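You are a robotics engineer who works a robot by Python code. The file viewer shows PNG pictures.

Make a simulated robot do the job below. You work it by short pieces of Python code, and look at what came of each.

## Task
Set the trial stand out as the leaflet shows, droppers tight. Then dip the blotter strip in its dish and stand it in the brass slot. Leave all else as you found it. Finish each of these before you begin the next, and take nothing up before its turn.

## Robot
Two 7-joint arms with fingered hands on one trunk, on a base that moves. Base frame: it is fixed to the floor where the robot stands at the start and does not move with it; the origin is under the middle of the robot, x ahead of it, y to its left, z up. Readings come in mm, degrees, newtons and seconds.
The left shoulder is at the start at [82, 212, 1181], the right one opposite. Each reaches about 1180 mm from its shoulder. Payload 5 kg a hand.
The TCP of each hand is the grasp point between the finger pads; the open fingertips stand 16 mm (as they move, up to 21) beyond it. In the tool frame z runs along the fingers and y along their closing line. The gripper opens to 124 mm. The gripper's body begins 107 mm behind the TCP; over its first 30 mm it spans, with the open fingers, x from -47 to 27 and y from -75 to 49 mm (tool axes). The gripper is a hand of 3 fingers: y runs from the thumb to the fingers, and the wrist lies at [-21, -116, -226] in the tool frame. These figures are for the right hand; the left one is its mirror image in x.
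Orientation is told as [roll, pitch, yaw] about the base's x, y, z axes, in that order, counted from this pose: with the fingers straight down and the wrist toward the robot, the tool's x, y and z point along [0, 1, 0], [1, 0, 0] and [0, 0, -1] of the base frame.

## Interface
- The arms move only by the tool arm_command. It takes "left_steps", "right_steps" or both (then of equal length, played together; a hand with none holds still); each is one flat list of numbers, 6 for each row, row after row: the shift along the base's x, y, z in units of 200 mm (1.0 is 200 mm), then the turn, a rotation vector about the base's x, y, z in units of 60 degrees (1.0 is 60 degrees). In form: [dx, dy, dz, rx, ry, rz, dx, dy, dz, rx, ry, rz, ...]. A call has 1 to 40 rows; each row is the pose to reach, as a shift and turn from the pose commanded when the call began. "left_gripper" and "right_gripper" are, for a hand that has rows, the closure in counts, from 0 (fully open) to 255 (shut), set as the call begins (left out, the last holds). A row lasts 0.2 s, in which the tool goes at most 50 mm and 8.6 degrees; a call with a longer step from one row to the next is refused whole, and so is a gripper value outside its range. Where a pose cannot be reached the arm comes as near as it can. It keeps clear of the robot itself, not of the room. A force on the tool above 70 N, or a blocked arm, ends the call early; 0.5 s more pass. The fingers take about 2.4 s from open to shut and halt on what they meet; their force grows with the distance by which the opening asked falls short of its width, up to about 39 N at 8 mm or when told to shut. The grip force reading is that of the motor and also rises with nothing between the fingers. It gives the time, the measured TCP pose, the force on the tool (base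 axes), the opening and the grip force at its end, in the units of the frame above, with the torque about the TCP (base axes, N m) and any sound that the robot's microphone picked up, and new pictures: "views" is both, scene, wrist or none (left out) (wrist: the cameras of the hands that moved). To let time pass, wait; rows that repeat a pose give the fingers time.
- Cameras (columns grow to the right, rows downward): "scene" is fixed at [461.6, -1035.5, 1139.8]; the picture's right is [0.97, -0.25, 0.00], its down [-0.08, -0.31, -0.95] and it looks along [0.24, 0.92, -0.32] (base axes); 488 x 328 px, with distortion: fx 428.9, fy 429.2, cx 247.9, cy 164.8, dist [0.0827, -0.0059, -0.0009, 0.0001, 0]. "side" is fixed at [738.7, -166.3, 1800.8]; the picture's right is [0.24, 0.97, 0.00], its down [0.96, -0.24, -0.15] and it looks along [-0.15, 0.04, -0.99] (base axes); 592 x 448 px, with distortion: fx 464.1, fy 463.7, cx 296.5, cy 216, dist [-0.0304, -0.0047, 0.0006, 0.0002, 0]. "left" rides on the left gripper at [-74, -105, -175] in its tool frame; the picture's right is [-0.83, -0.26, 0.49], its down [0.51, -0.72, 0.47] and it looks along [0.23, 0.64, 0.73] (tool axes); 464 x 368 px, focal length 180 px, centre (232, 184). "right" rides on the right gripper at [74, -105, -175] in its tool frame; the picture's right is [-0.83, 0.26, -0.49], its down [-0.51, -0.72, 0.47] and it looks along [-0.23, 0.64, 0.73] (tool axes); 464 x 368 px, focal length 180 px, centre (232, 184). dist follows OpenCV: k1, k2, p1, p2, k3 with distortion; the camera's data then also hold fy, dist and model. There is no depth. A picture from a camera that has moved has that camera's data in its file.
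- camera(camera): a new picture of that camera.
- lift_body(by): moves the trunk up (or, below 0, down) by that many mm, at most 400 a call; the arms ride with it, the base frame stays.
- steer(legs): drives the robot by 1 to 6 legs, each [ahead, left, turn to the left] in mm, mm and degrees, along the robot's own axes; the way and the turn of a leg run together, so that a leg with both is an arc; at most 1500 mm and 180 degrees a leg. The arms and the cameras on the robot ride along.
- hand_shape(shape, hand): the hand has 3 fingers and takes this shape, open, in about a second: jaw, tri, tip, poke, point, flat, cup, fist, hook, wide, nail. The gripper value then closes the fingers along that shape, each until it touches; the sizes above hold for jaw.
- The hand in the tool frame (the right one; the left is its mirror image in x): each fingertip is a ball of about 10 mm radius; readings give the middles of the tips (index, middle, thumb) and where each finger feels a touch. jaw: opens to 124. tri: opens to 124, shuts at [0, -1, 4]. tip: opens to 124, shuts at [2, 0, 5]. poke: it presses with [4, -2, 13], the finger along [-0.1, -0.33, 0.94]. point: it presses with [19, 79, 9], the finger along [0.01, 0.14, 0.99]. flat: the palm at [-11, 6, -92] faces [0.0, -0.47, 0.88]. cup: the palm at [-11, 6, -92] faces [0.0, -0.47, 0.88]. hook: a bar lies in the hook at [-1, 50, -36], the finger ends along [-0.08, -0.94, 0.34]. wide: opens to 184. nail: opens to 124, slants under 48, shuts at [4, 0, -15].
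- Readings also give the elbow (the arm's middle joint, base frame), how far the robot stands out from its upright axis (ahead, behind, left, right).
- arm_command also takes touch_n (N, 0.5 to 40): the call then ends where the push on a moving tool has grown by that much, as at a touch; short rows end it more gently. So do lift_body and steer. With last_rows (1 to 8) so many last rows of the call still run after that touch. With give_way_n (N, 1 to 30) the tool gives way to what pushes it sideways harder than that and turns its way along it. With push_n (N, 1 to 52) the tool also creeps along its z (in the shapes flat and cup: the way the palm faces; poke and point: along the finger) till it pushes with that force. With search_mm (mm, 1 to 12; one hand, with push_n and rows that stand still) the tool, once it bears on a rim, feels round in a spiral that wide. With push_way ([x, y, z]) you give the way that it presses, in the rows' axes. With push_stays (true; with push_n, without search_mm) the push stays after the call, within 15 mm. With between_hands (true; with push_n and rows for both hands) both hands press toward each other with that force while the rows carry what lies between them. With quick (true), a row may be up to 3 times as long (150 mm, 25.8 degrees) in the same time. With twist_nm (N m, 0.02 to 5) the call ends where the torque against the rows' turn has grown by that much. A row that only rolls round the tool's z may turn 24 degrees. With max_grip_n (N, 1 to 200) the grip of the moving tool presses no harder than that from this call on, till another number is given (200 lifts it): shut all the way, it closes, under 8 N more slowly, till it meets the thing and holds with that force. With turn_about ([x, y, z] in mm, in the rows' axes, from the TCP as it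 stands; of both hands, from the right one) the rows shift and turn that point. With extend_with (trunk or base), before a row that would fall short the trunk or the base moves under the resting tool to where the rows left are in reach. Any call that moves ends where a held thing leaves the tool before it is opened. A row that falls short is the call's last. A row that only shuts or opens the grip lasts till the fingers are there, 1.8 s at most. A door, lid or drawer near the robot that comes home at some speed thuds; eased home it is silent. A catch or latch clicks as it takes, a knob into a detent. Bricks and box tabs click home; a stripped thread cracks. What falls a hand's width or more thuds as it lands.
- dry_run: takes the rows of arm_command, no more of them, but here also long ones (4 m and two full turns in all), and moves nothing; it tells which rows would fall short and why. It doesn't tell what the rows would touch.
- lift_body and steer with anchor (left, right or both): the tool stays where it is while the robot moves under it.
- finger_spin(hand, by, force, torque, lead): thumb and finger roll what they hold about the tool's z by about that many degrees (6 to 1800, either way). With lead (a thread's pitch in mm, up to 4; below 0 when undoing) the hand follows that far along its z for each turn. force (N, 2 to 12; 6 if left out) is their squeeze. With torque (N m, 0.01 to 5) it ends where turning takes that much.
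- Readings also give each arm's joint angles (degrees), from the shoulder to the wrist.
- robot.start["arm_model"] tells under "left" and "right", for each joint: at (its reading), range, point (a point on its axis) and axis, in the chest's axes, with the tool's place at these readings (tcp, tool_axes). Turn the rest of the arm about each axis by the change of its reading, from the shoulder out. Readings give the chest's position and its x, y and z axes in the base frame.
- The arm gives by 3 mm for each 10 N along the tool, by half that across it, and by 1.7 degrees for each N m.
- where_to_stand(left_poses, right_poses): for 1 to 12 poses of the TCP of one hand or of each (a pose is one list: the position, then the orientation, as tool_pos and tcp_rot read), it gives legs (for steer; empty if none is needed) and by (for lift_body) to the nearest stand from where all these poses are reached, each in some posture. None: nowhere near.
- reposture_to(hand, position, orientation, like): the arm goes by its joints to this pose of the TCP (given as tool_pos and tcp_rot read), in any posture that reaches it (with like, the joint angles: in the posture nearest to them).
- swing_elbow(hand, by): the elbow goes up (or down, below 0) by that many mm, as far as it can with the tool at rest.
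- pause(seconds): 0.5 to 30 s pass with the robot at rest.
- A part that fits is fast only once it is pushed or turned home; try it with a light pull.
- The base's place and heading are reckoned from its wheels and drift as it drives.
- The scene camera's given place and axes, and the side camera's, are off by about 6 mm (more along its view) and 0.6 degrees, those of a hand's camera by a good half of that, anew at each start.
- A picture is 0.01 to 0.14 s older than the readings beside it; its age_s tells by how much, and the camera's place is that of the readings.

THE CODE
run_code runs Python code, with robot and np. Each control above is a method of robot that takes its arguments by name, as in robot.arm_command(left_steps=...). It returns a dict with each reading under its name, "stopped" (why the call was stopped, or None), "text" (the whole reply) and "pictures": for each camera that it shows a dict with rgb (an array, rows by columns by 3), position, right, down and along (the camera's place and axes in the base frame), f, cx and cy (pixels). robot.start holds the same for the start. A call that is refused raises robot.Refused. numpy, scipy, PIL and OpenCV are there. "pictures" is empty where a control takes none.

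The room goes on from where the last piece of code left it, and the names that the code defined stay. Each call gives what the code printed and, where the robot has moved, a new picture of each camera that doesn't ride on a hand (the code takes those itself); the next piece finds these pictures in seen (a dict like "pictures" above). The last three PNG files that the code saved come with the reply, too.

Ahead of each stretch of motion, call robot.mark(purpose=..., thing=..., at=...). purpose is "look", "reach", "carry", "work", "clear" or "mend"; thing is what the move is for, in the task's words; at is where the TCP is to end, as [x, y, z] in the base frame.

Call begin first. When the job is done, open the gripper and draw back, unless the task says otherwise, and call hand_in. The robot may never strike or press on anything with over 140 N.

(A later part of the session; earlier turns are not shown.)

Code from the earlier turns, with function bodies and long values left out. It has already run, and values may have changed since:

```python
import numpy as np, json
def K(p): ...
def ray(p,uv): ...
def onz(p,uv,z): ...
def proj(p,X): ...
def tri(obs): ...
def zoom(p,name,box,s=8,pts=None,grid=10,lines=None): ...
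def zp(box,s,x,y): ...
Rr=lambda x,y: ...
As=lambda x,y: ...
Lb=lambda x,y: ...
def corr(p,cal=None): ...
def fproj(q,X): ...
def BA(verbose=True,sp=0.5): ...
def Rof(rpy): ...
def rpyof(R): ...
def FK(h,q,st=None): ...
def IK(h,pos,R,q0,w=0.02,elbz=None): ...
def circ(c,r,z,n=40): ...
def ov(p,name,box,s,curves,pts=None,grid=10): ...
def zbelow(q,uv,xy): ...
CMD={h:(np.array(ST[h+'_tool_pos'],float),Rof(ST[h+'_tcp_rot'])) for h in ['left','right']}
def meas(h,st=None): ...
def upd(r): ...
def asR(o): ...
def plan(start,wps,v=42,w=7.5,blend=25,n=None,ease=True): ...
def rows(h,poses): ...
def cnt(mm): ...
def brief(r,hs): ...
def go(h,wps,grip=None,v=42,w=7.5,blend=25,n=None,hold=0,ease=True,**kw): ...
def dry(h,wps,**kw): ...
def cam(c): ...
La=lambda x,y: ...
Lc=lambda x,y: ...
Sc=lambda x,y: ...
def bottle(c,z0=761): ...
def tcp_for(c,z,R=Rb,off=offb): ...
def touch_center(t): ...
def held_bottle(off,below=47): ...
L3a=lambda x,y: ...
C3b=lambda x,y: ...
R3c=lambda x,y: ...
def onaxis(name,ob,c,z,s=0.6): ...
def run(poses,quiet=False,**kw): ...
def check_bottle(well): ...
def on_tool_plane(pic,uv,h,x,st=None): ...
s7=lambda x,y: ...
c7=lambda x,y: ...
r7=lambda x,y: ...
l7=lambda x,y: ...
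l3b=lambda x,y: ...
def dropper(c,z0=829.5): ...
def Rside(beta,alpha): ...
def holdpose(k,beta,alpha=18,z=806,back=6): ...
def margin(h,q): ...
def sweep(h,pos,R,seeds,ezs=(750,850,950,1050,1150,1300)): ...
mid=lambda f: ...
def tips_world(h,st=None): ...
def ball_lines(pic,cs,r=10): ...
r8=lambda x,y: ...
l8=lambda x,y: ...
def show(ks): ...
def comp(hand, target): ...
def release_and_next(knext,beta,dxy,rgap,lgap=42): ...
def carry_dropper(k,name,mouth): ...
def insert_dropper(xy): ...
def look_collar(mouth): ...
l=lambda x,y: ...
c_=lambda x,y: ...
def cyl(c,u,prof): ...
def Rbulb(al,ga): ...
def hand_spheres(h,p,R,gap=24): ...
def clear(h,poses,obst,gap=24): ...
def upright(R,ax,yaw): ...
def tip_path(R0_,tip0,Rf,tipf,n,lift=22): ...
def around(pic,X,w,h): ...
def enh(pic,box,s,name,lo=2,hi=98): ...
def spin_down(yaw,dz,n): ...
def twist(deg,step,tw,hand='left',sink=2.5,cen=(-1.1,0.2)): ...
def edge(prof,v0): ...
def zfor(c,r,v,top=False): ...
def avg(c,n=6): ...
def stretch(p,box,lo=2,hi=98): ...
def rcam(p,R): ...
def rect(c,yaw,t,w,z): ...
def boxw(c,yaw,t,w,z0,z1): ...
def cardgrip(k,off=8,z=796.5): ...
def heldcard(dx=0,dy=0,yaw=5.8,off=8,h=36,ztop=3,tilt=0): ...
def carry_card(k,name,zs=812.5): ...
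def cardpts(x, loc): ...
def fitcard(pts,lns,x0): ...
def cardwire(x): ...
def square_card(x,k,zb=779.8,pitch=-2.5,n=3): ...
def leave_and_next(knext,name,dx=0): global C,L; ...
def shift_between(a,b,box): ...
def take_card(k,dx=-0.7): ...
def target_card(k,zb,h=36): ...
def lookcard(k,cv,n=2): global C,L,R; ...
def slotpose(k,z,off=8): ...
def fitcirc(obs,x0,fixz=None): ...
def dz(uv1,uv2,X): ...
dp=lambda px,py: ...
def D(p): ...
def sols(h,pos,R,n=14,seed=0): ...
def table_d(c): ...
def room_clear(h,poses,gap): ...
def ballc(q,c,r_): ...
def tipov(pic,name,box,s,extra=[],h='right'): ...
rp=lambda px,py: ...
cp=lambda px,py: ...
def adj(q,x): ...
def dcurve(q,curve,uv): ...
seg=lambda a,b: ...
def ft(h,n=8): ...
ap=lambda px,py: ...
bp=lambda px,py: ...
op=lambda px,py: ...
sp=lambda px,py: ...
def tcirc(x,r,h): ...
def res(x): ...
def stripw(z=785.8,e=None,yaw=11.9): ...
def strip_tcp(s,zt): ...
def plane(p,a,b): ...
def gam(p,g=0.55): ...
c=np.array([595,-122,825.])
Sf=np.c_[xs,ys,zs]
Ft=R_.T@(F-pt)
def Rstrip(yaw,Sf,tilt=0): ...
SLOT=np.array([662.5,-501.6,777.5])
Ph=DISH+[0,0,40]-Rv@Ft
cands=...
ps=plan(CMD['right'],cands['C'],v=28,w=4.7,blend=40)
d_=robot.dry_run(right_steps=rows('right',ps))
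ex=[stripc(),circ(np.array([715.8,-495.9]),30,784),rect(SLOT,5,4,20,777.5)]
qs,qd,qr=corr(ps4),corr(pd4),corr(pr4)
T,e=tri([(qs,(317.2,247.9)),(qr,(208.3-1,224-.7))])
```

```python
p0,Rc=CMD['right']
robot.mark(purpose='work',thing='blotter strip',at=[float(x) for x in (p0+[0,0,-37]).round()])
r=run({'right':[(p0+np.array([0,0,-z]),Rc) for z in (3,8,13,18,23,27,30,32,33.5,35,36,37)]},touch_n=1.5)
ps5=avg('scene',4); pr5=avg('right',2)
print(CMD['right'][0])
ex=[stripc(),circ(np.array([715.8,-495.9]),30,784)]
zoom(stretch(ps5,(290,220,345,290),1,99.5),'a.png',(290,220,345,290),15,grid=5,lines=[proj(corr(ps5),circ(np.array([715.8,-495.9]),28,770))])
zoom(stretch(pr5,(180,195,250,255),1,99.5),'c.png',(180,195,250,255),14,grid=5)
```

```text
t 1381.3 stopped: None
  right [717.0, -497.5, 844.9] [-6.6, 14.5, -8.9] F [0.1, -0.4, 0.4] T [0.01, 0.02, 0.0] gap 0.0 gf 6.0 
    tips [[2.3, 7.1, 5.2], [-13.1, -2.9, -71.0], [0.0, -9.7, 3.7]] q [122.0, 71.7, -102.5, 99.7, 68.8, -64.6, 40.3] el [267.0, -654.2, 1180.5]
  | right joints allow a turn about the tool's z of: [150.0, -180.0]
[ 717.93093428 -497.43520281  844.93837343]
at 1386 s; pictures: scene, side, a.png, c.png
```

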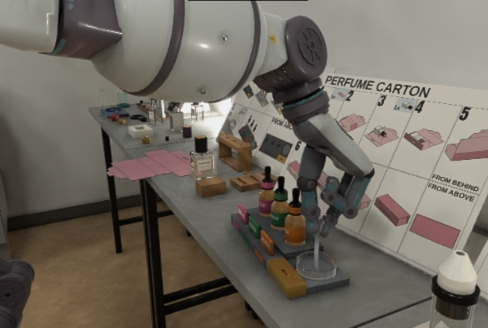

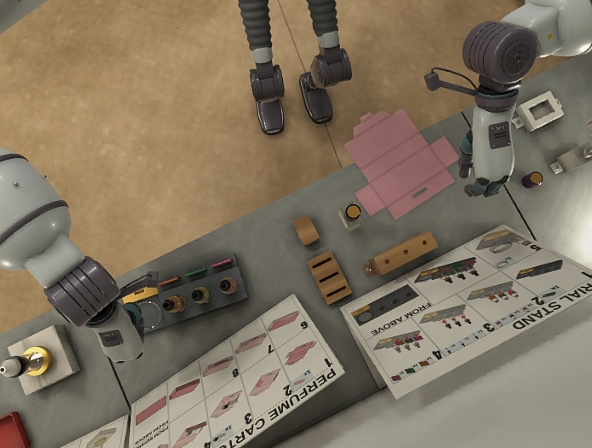

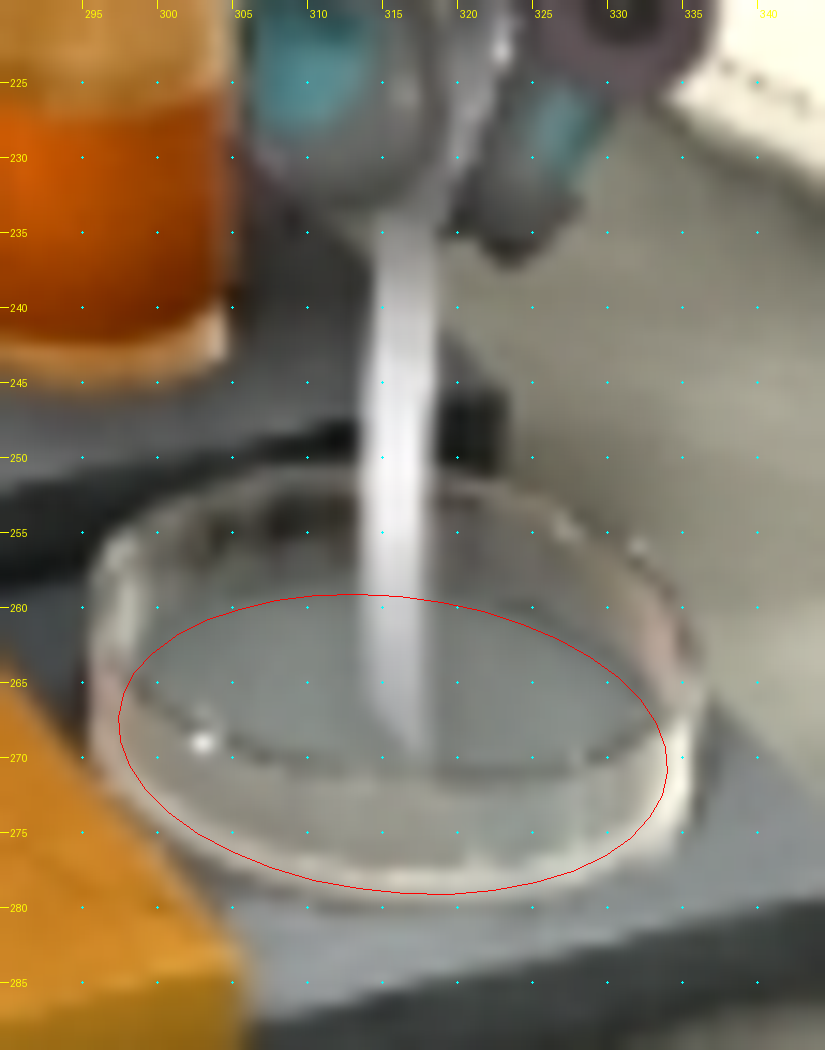

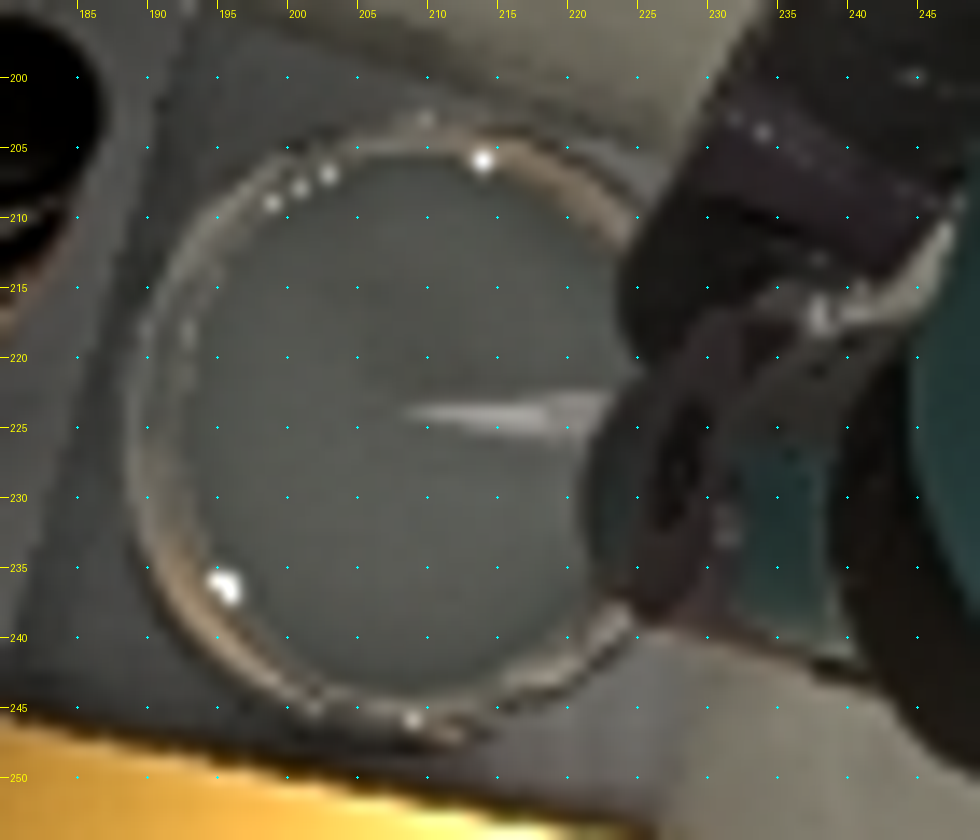

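```python
ps5=avg('scene',12); pr5=avg('right',8); pd5=avg('side',6)
qs,qd,qr=corr(ps5),corr(pd5),corr(pr5)
zoom(stretch(ps5,(302,240,332,280),1,99.5),'a.png',(302,240,332,280),25,grid=2)
zoom(stretch(pr5,(198,212,230,236),1,99.5),'c.png',(198,212,230,236),30,grid=2)
for z in(773,770,768): print(z,proj(qs,[715.8,-497,z]),proj(qr,[715.8,-497,z]))
r=upd(robot.pause(seconds=0.5)); print(r['right_mean force'])
```

```text
773 [[315.90383533 267.3979528 ]] [[209.79092161 223.15722471]]
770 [[315.83357259 269.09634729]] [[209.00424145 223.21383517]]
768 [[315.78692249 270.22630506]] [[208.4878698 223.2509939]]
[-0.01, -0.05, 0.61]
at 1412 s; pictures: scene, side, a.png, c.png
```

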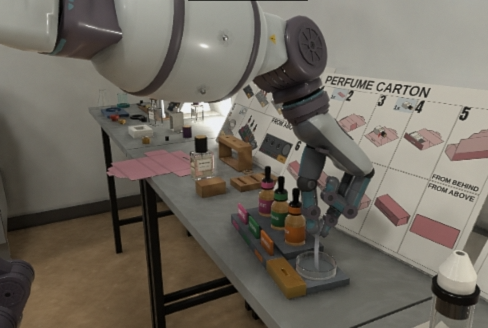

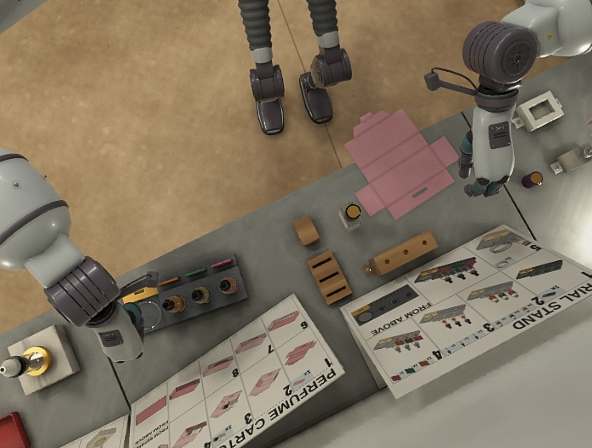

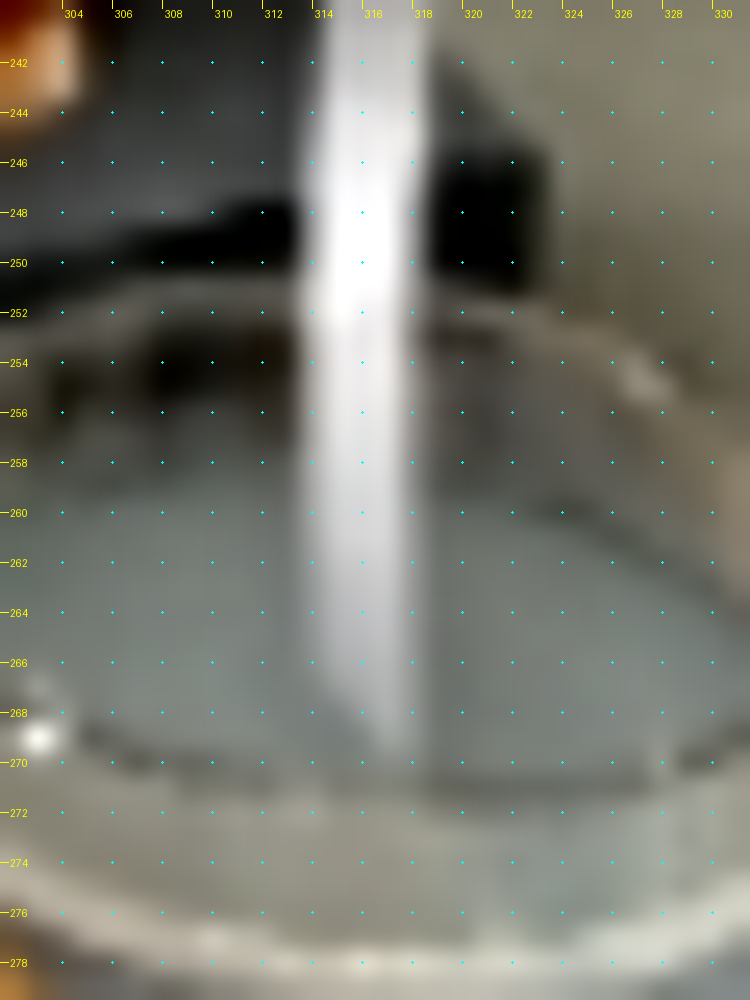

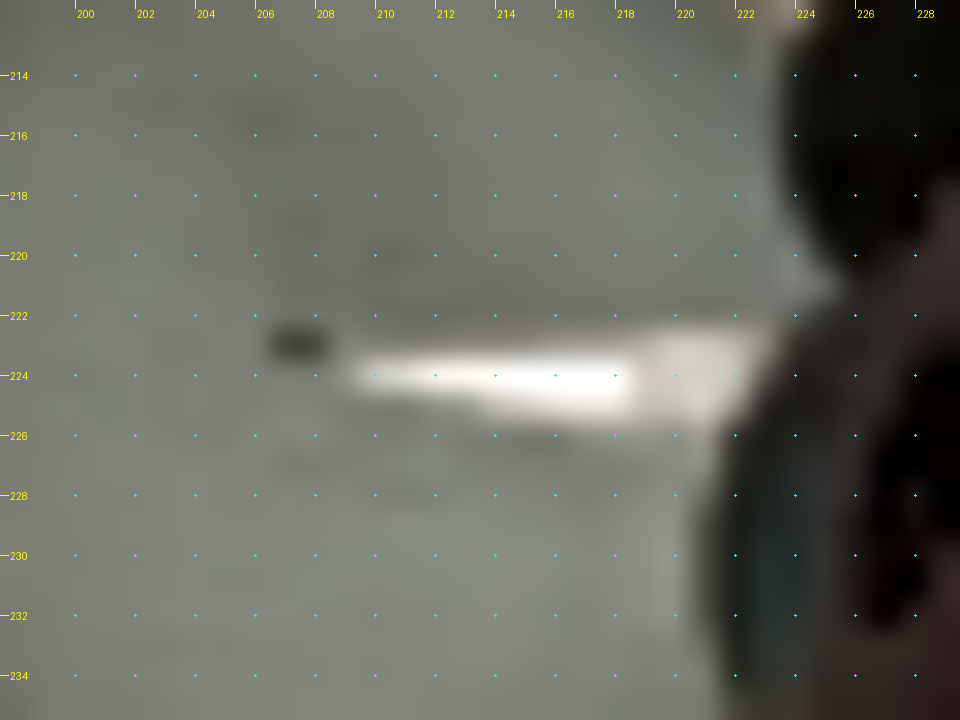

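```python
p0,Rc=CMD['right']
robot.mark(purpose='work',thing='blotter strip',at=[float(x) for x in (p0+[0,0,-2]).round()])
r=run({'right':[(p0+np.array([0,0,-z]),Rc) for z in (0.5,1,1.5,2,2,2)]},touch_n=1.2)
ps6=avg('scene',8); pr6=avg('right',4)
zoom(stretch(ps6,(302,240,332,280),1,99.5),'a.png',(302,240,332,280),25,grid=2)
zoom(stretch(pr6,(198,212,230,236),1,99.5),'c.png',(198,212,230,236),30,grid=2)
print(CMD['right'][0])
```

```text
t 1414.4 stopped: None
  right [717.1, -497.8, 841.1] [-6.5, 14.6, -8.9] F [-0.9, 0.2, 0.0] T [0.04, 0.02, -0.02] gap 0.0 gf 5.6 
    tips [[2.3, 7.1, 5.2], [-13.1, -2.9, -71.0], [0.0, -9.7, 3.7]] q [121.8, 71.8, -102.5, 99.6, 68.7, -64.4, 40.3] el [263.9, -654.4, 1177.3]
  | left_mean force: [0.24, -0.06, -0.23]
  | right_mean force: [-0.24, 0.18, 0.61]
  | right joints allow a turn about the tool's z of: [150.0, -180.0]
[ 717.93093428 -497.43520281  842.93837343]
at 1424 s; pictures: scene, side, a.png, c.png
```

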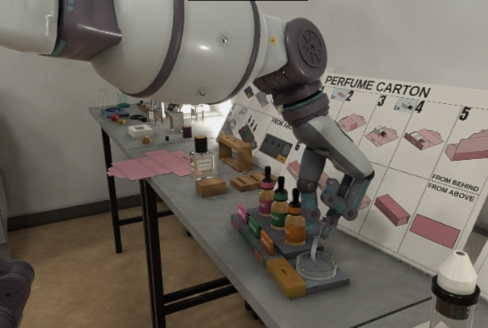

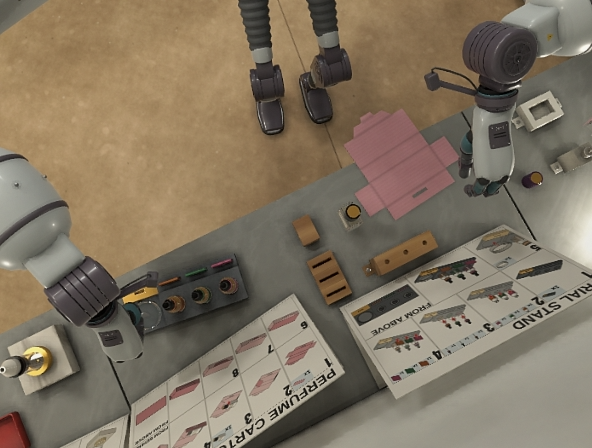

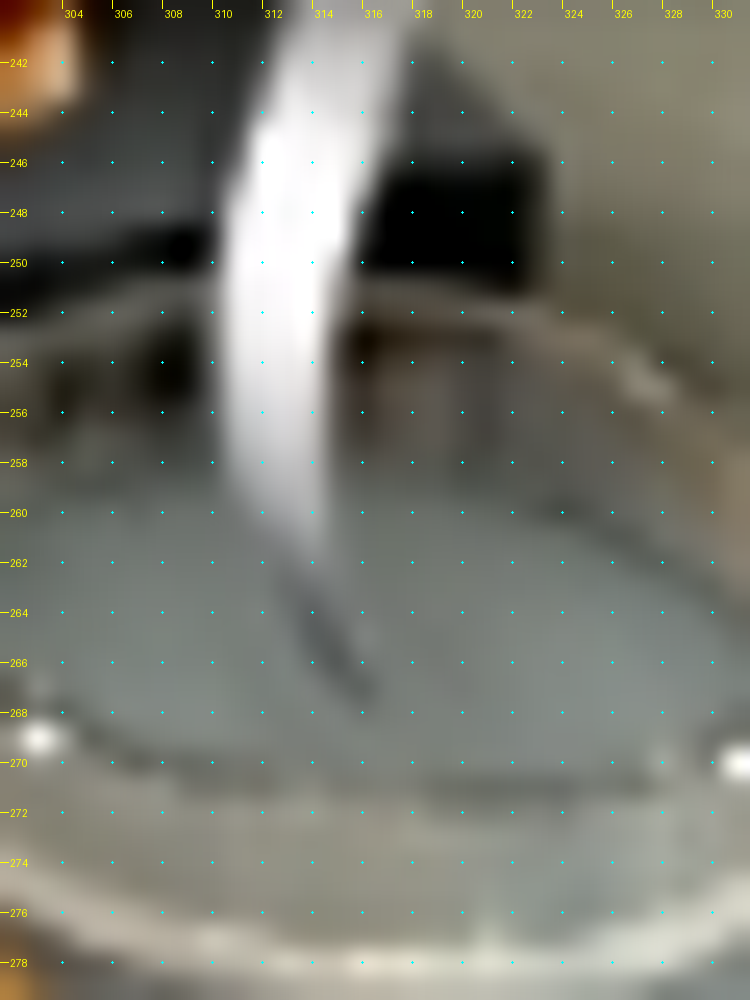

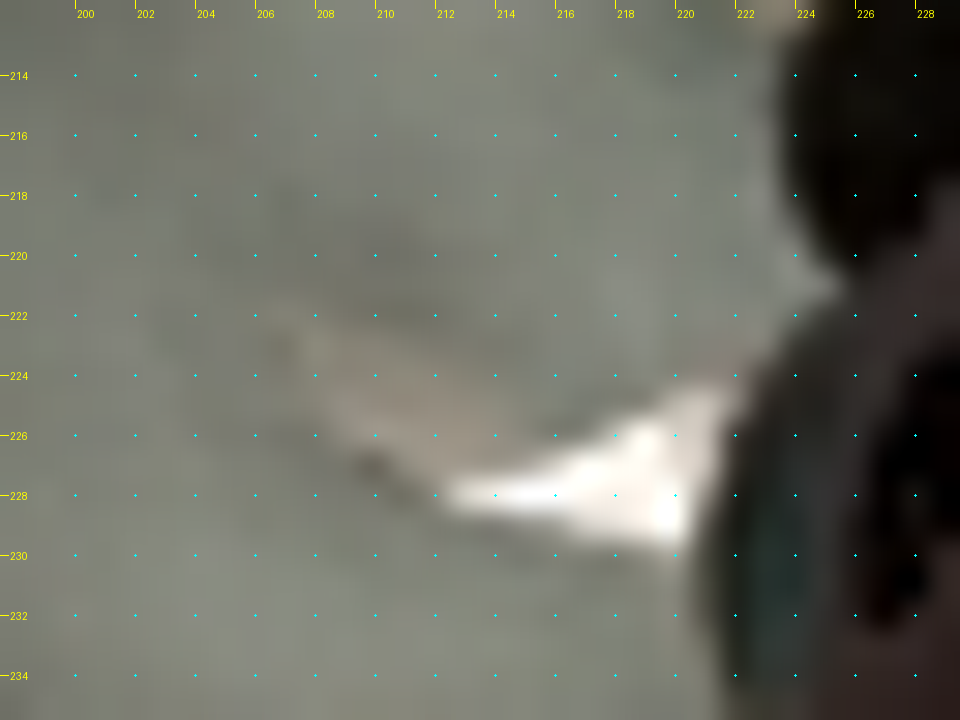

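```python
p0,Rc=CMD['right']
Pslot=np.array([664.6,-502.0,857.0])
robot.mark(purpose='carry',thing='blotter strip',at=[float(x) for x in Pslot.round()])
ps=plan(CMD['right'],[((p0[0],p0[1],873),None),((668,-501.7,873),None),(Pslot,None)],v=9,blend=10)
print([tuple(p.round().astype(int).tolist()) for p,_ in ps])
r=run({'right':ps})
pr7=avg('right',8); ps7=avg('scene',14); pd7=avg('side',8)
c=np.array([662,-501,795.])
ex=[rect(SLOT,5,4,20,777.5)]
ov(gam(pr7,.8),'a.png',around(pr7,c,60,50),16,ex,grid=5)
ov(gam(ps7,.8),'b.png',around(ps7,c+[0,0,15],60,80),13,ex,grid=5)
ov(gam(pd7,.8),'c.png',around(pd7,c,60,50),16,ex,grid=5)
```

```text
[(718, -497, 847), (718, -497, 854), (718, -497, 863), (716, -498, 869), (711, -498, 873), (703, -499, 873), (694, -499, 873), (686, -500, 873), (677, -501, 873), (671, -501, 871), (667, -502, 866), (665, -502, 860), (665, -502, 857)]
t 1427.6 stopped: None
  right [663.6, -501.5, 855.8] [-6.5, 14.6, -9.0] F [-0.7, -0.2, 0.3] T [-0.02, -0.02, -0.01] gap 0.0 gf 6.0 
    tips [[2.3, 7.1, 5.2], [-13.1, -2.9, -71.0], [0.0, -9.7, 3.7]] q [121.4, 78.0, -101.2, 107.5, 67.1, -66.5, 41.6] el [216.4, -672.9, 1183.2]
  | right joints allow a turn about the tool's z of: [140.0, -190.0]
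at 1450 s; pictures: scene, side, a.png, b.png, c.png
```

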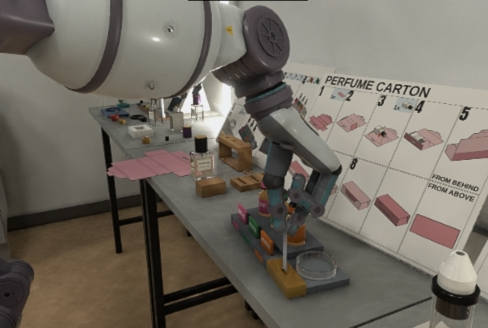

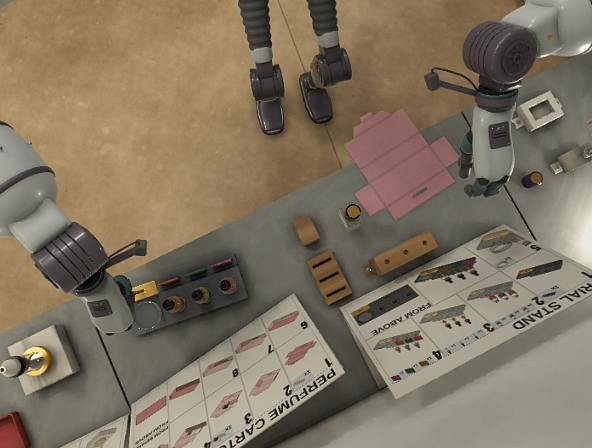

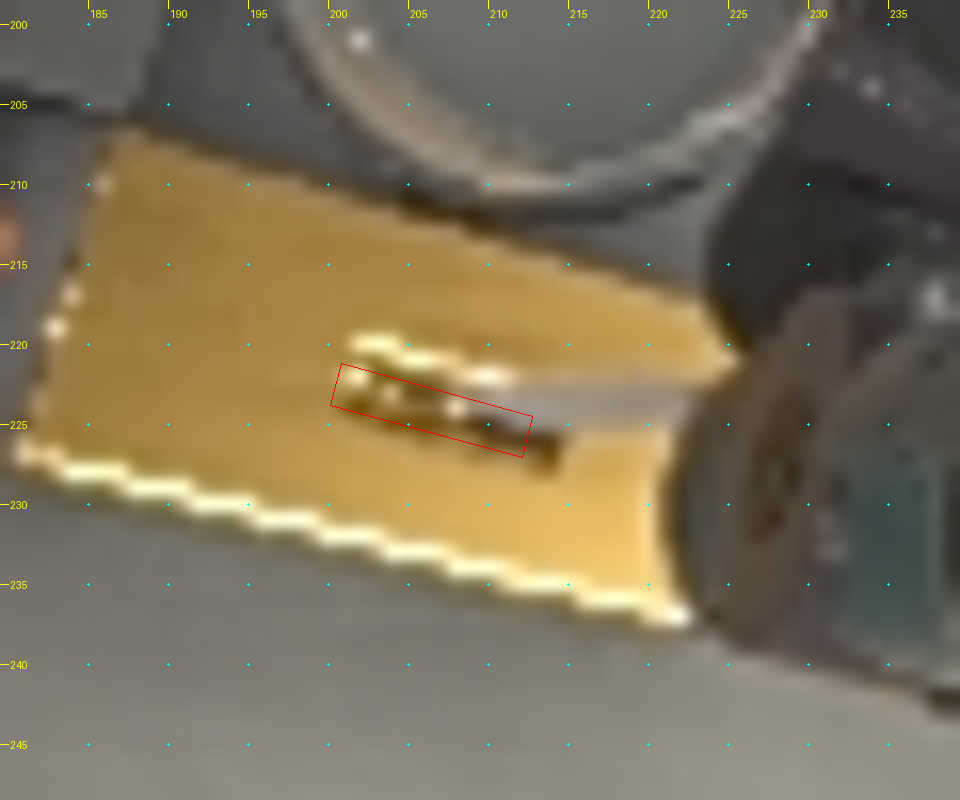

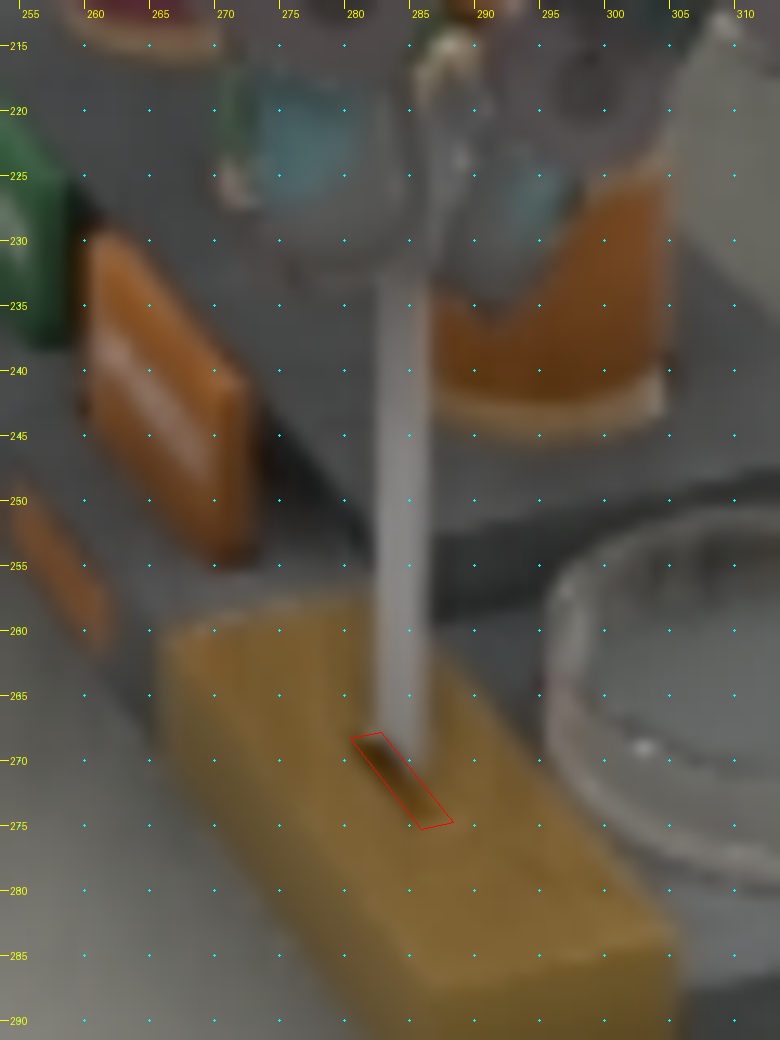

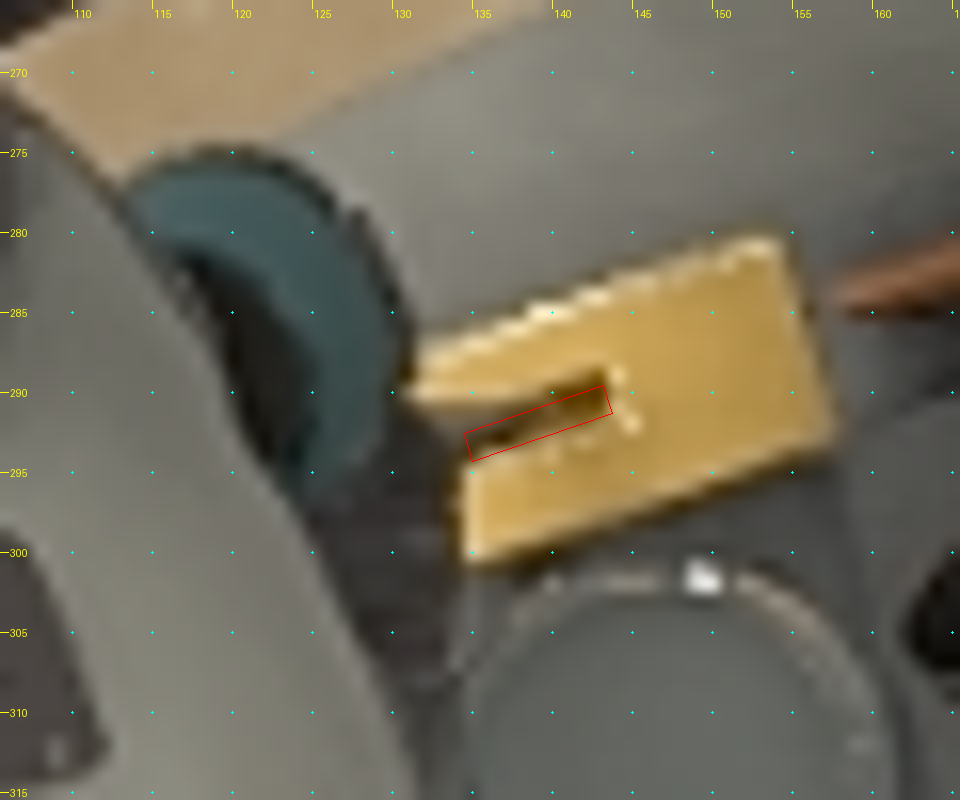

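```python
p0,Rc=CMD['right']
robot.mark(purpose='carry',thing='blotter strip',at=[float(x) for x in (p0+[0,0,-14.5]).round()])
r=run({'right':[(p0+np.array([0,0,-z]),Rc) for z in (1.5,3.5,5.5,7.5,9.5,11.5,13.3,14.5,14.5,14.5)]},touch_n=1.2)
pr8=avg('right',8); ps8=avg('scene',14); pd8=avg('side',8)
ov(gam(pr8,.8),'a.png',around(pr8,c,60,50),16,[],grid=5)
ov(gam(ps8,.8),'b.png',around(ps8,c+[0,0,15],60,80),13,[],grid=5)
ov(gam(pd8,.8),'c.png',around(pd8,c,60,50),16,[],grid=5)
print(CMD['right'][0])
```

```text
t 1453.5 stopped: None
  right [663.8, -501.8, 842.1] [-6.6, 14.6, -8.9] F [0.1, 0.2, 0.3] T [-0.04, -0.01, 0.0] gap 0.0 gf 5.7 
    tips [[2.3, 7.1, 5.2], [-13.1, -2.9, -71.0], [0.0, -9.7, 3.7]] q [120.1, 77.7, -101.4, 107.1, 66.3, -65.2, 42.1] el [216.1, -672.4, 1181.5]
  | left_mean force: [0.19, 0.34, -0.08]
  | right_mean force: [-0.23, -0.38, 0.13]
  | right joints allow a turn about the tool's z of: [140.0, -190.0]
[ 664.6 -502.   842.5]
at 1476 s; pictures: scene, side, a.png, b.png, c.png
```

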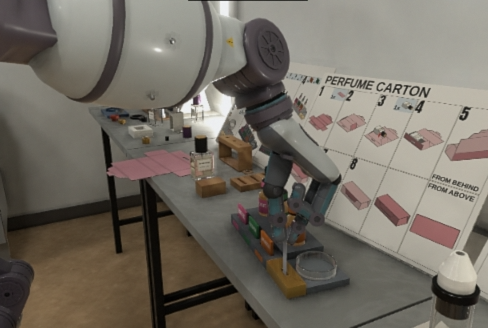

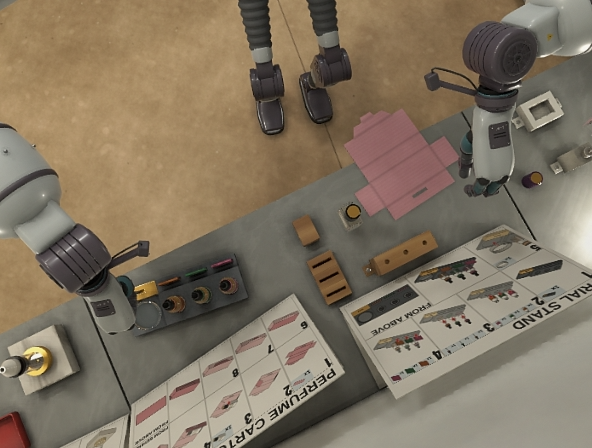

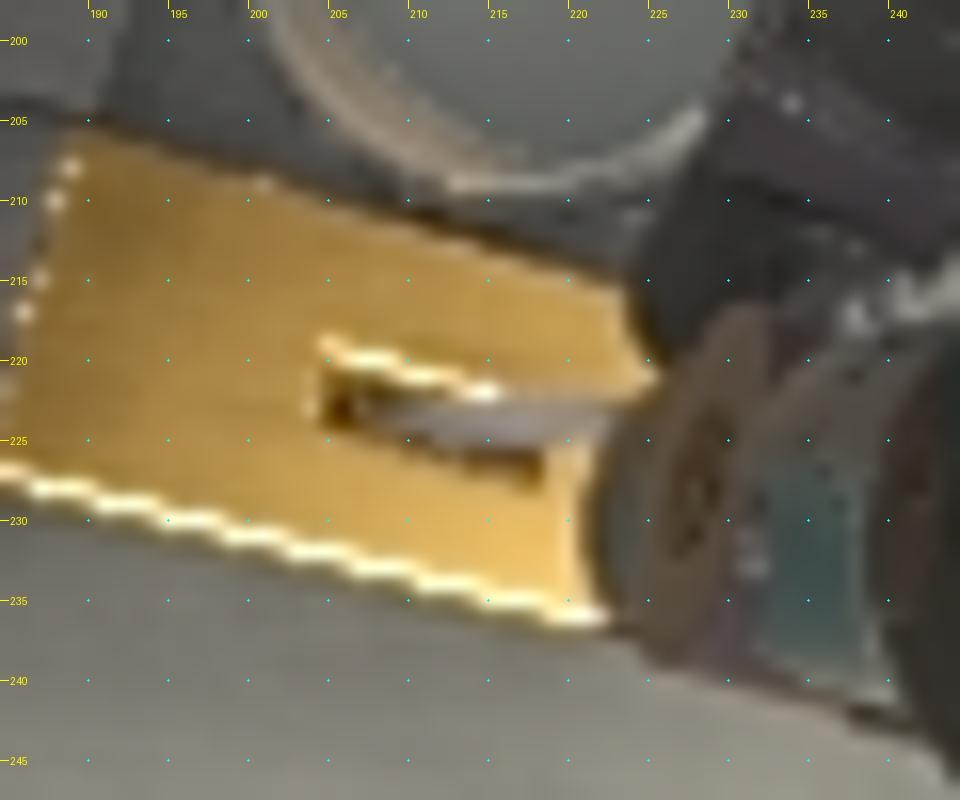

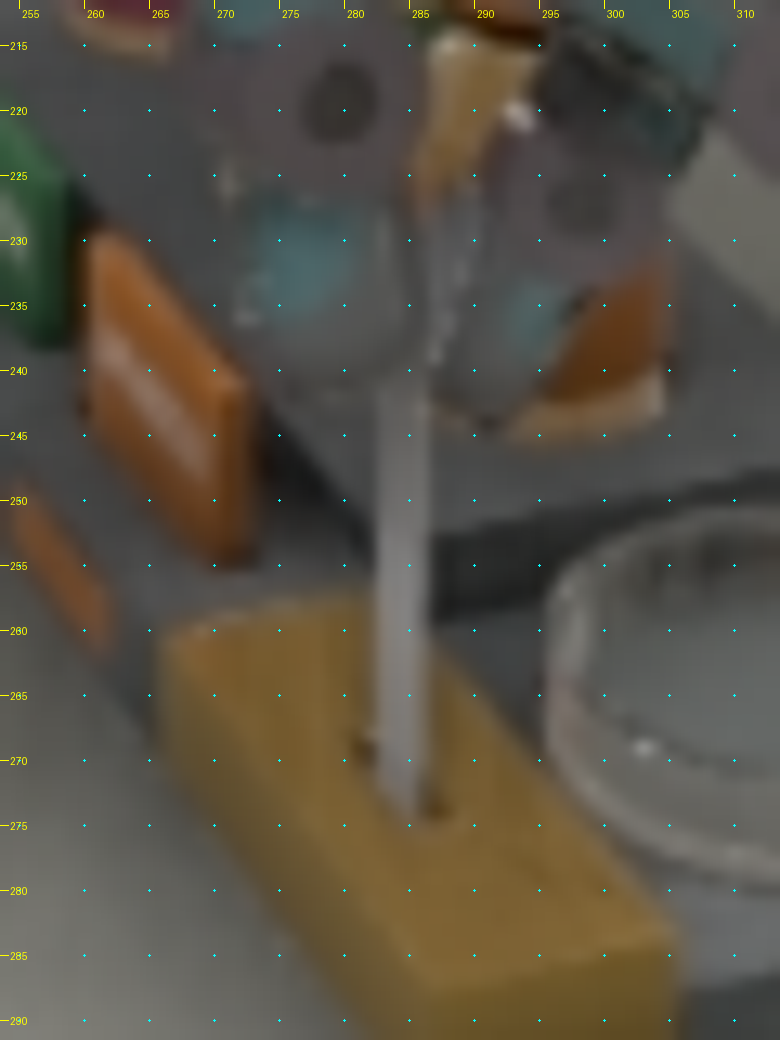

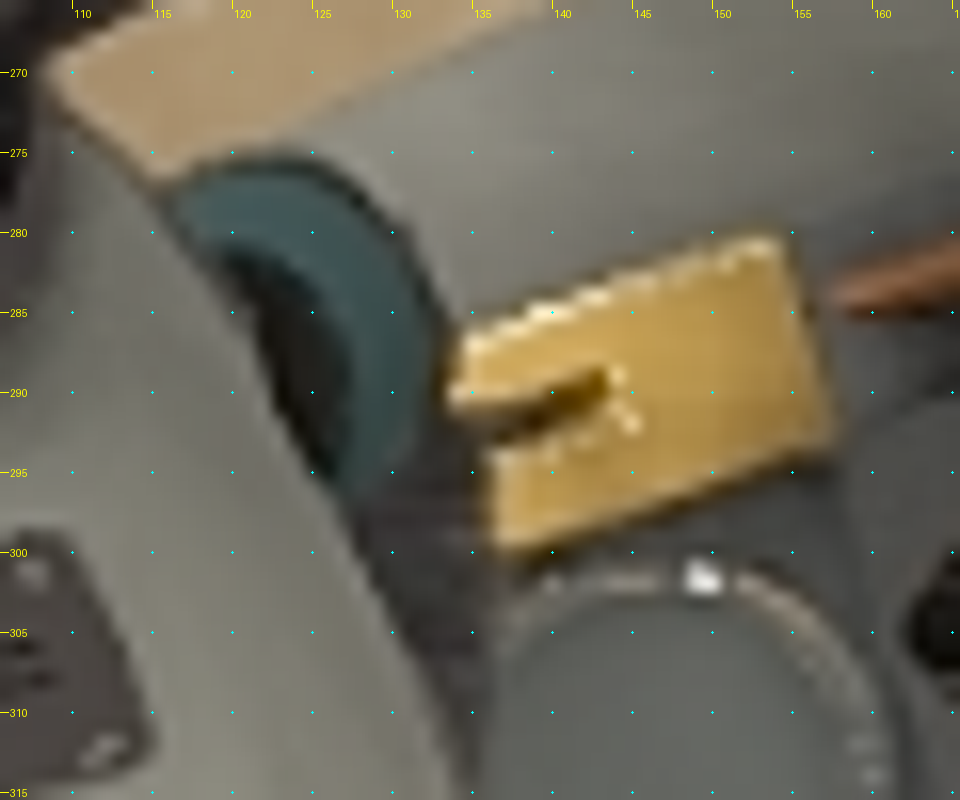

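```python
p0,Rc=CMD['right']
robot.mark(purpose='carry',thing='blotter strip',at=[float(x) for x in (p0+[0,0,-3]).round()])
r=run({'right':[(p0+np.array([0,0,-z]),Rc) for z in (0.8,1.6,2.4,3,3,3)]},touch_n=1.0)
pr9=avg('right',6); ps9=avg('scene',10)
ov(gam(pr9,.8),'a.png',around(pr9,c,60,50),16,[],grid=5)
ov(gam(ps9,.8),'b.png',around(ps9,c+[0,0,15],60,80),13,[],grid=5)
print(CMD['right'][0])
```

```text
t 1478.8 stopped: None
  right [663.4, -502.2, 840.1] [-6.5, 14.5, -8.9] F [0.7, -0.1, -0.8] T [-0.01, -0.01, -0.02] gap 0.0 gf 6.0 
    tips [[2.3, 7.1, 5.2], [-13.1, -2.9, -71.0], [0.0, -9.7, 3.7]] q [119.8, 77.7, -101.5, 107.0, 66.1, -64.9, 42.2] el [216.1, -672.4, 1181.5]
  | left_mean force: [-0.25, -0.56, -0.21]
  | right_mean force: [0.11, -0.21, 0.66]
  | right joints allow a turn about the tool's z of: [140.0, -190.0]
[ 664.6 -502.   839.5]
at 1491 s; pictures: scene, side, a.png, b.png
```

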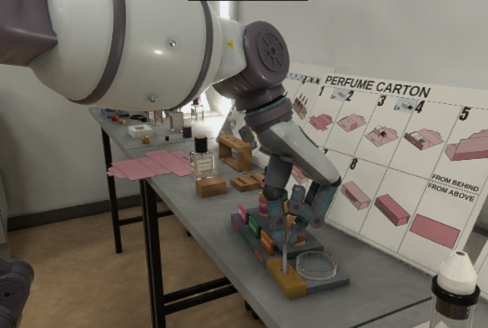

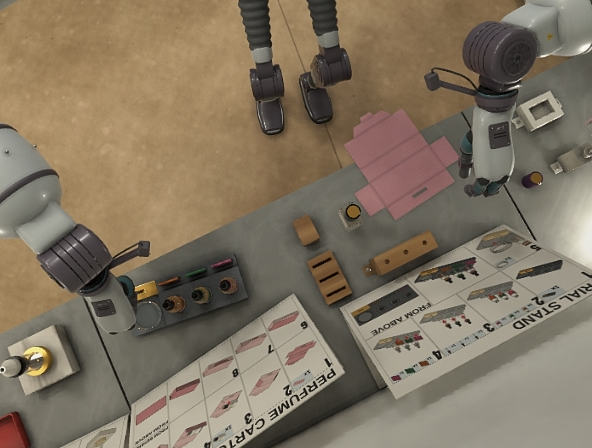

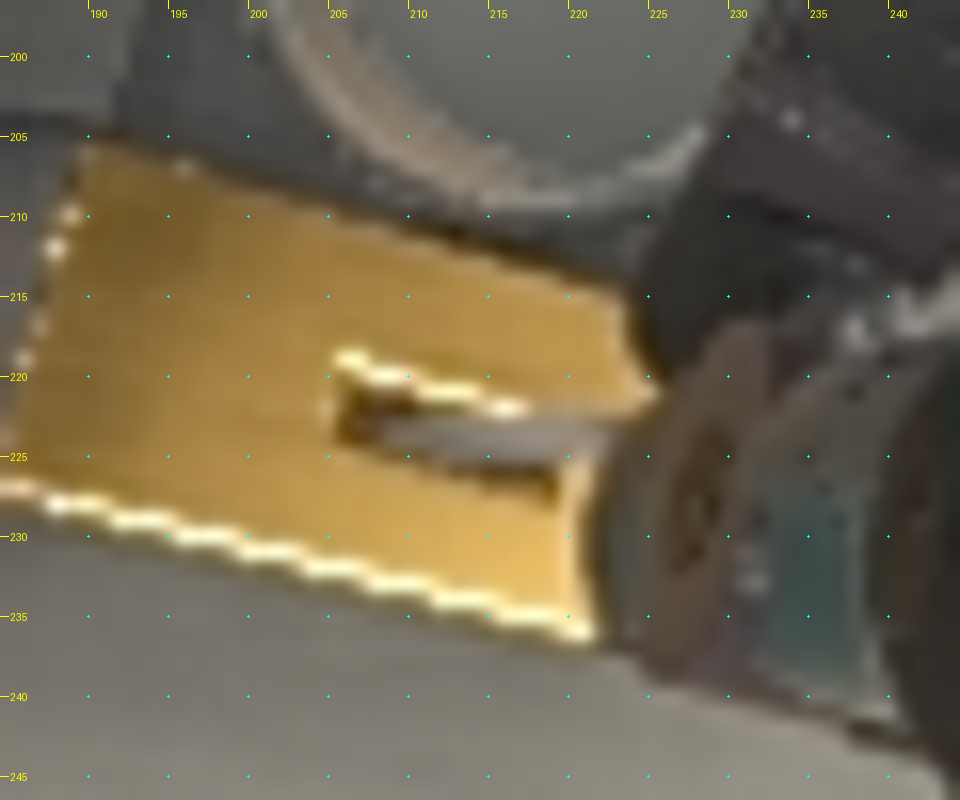

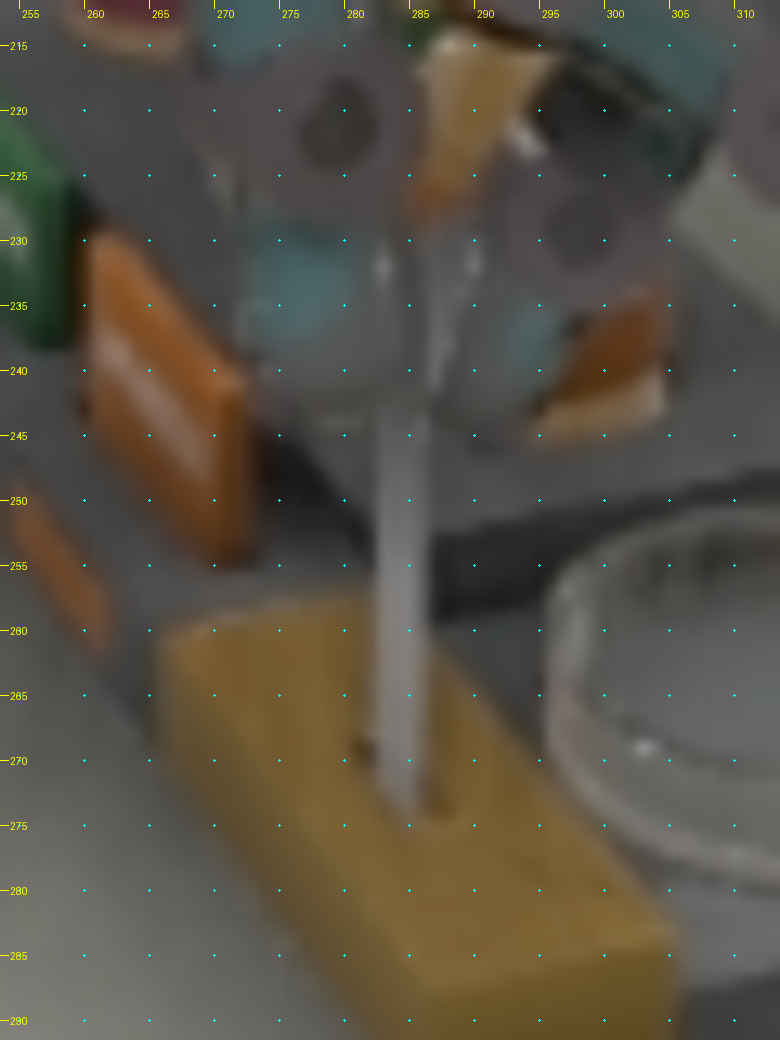

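```python
p0,Rc=CMD['right']
robot.mark(purpose='clear',thing='blotter strip',at=[float(x) for x in p0.round()])
r=run({'right':[(p0,Rc)]*2},right_gripper=cnt(32))
pr10=avg('right',4); ps10=avg('scene',8)
ov(gam(pr10,.8),'a.png',around(pr10,c+[0,0,15],80,70),12,[],grid=5)
ov(gam(ps10,.8),'b.png',around(ps10,c+[0,0,25],80,90),11,[],grid=5)
```

```text
t 1493.7 stopped: None
  right [663.4, -502.2, 840.2] [-6.5, 14.6, -8.9] F [-0.1, 0.7, -0.1] T [0.0, -0.03, 0.02] gap 30.8 gf 0.1 
    tips [[0.4, 26.5, 5.0], [-11.8, -4.9, -57.1], [-0.4, -27.2, 3.7]] q [119.8, 77.7, -101.5, 107.0, 66.1, -64.9, 42.2] el [216.1, -672.4, 1181.5]
  | left_mean force: [0.07, 0.15, 0.13]
  | right_mean force: [-0.13, 0.04, 0.05]
  | right joints allow a turn about the tool's z of: [140.0, -190.0]
at 1503 s; pictures: scene, side, a.png, b.png
```

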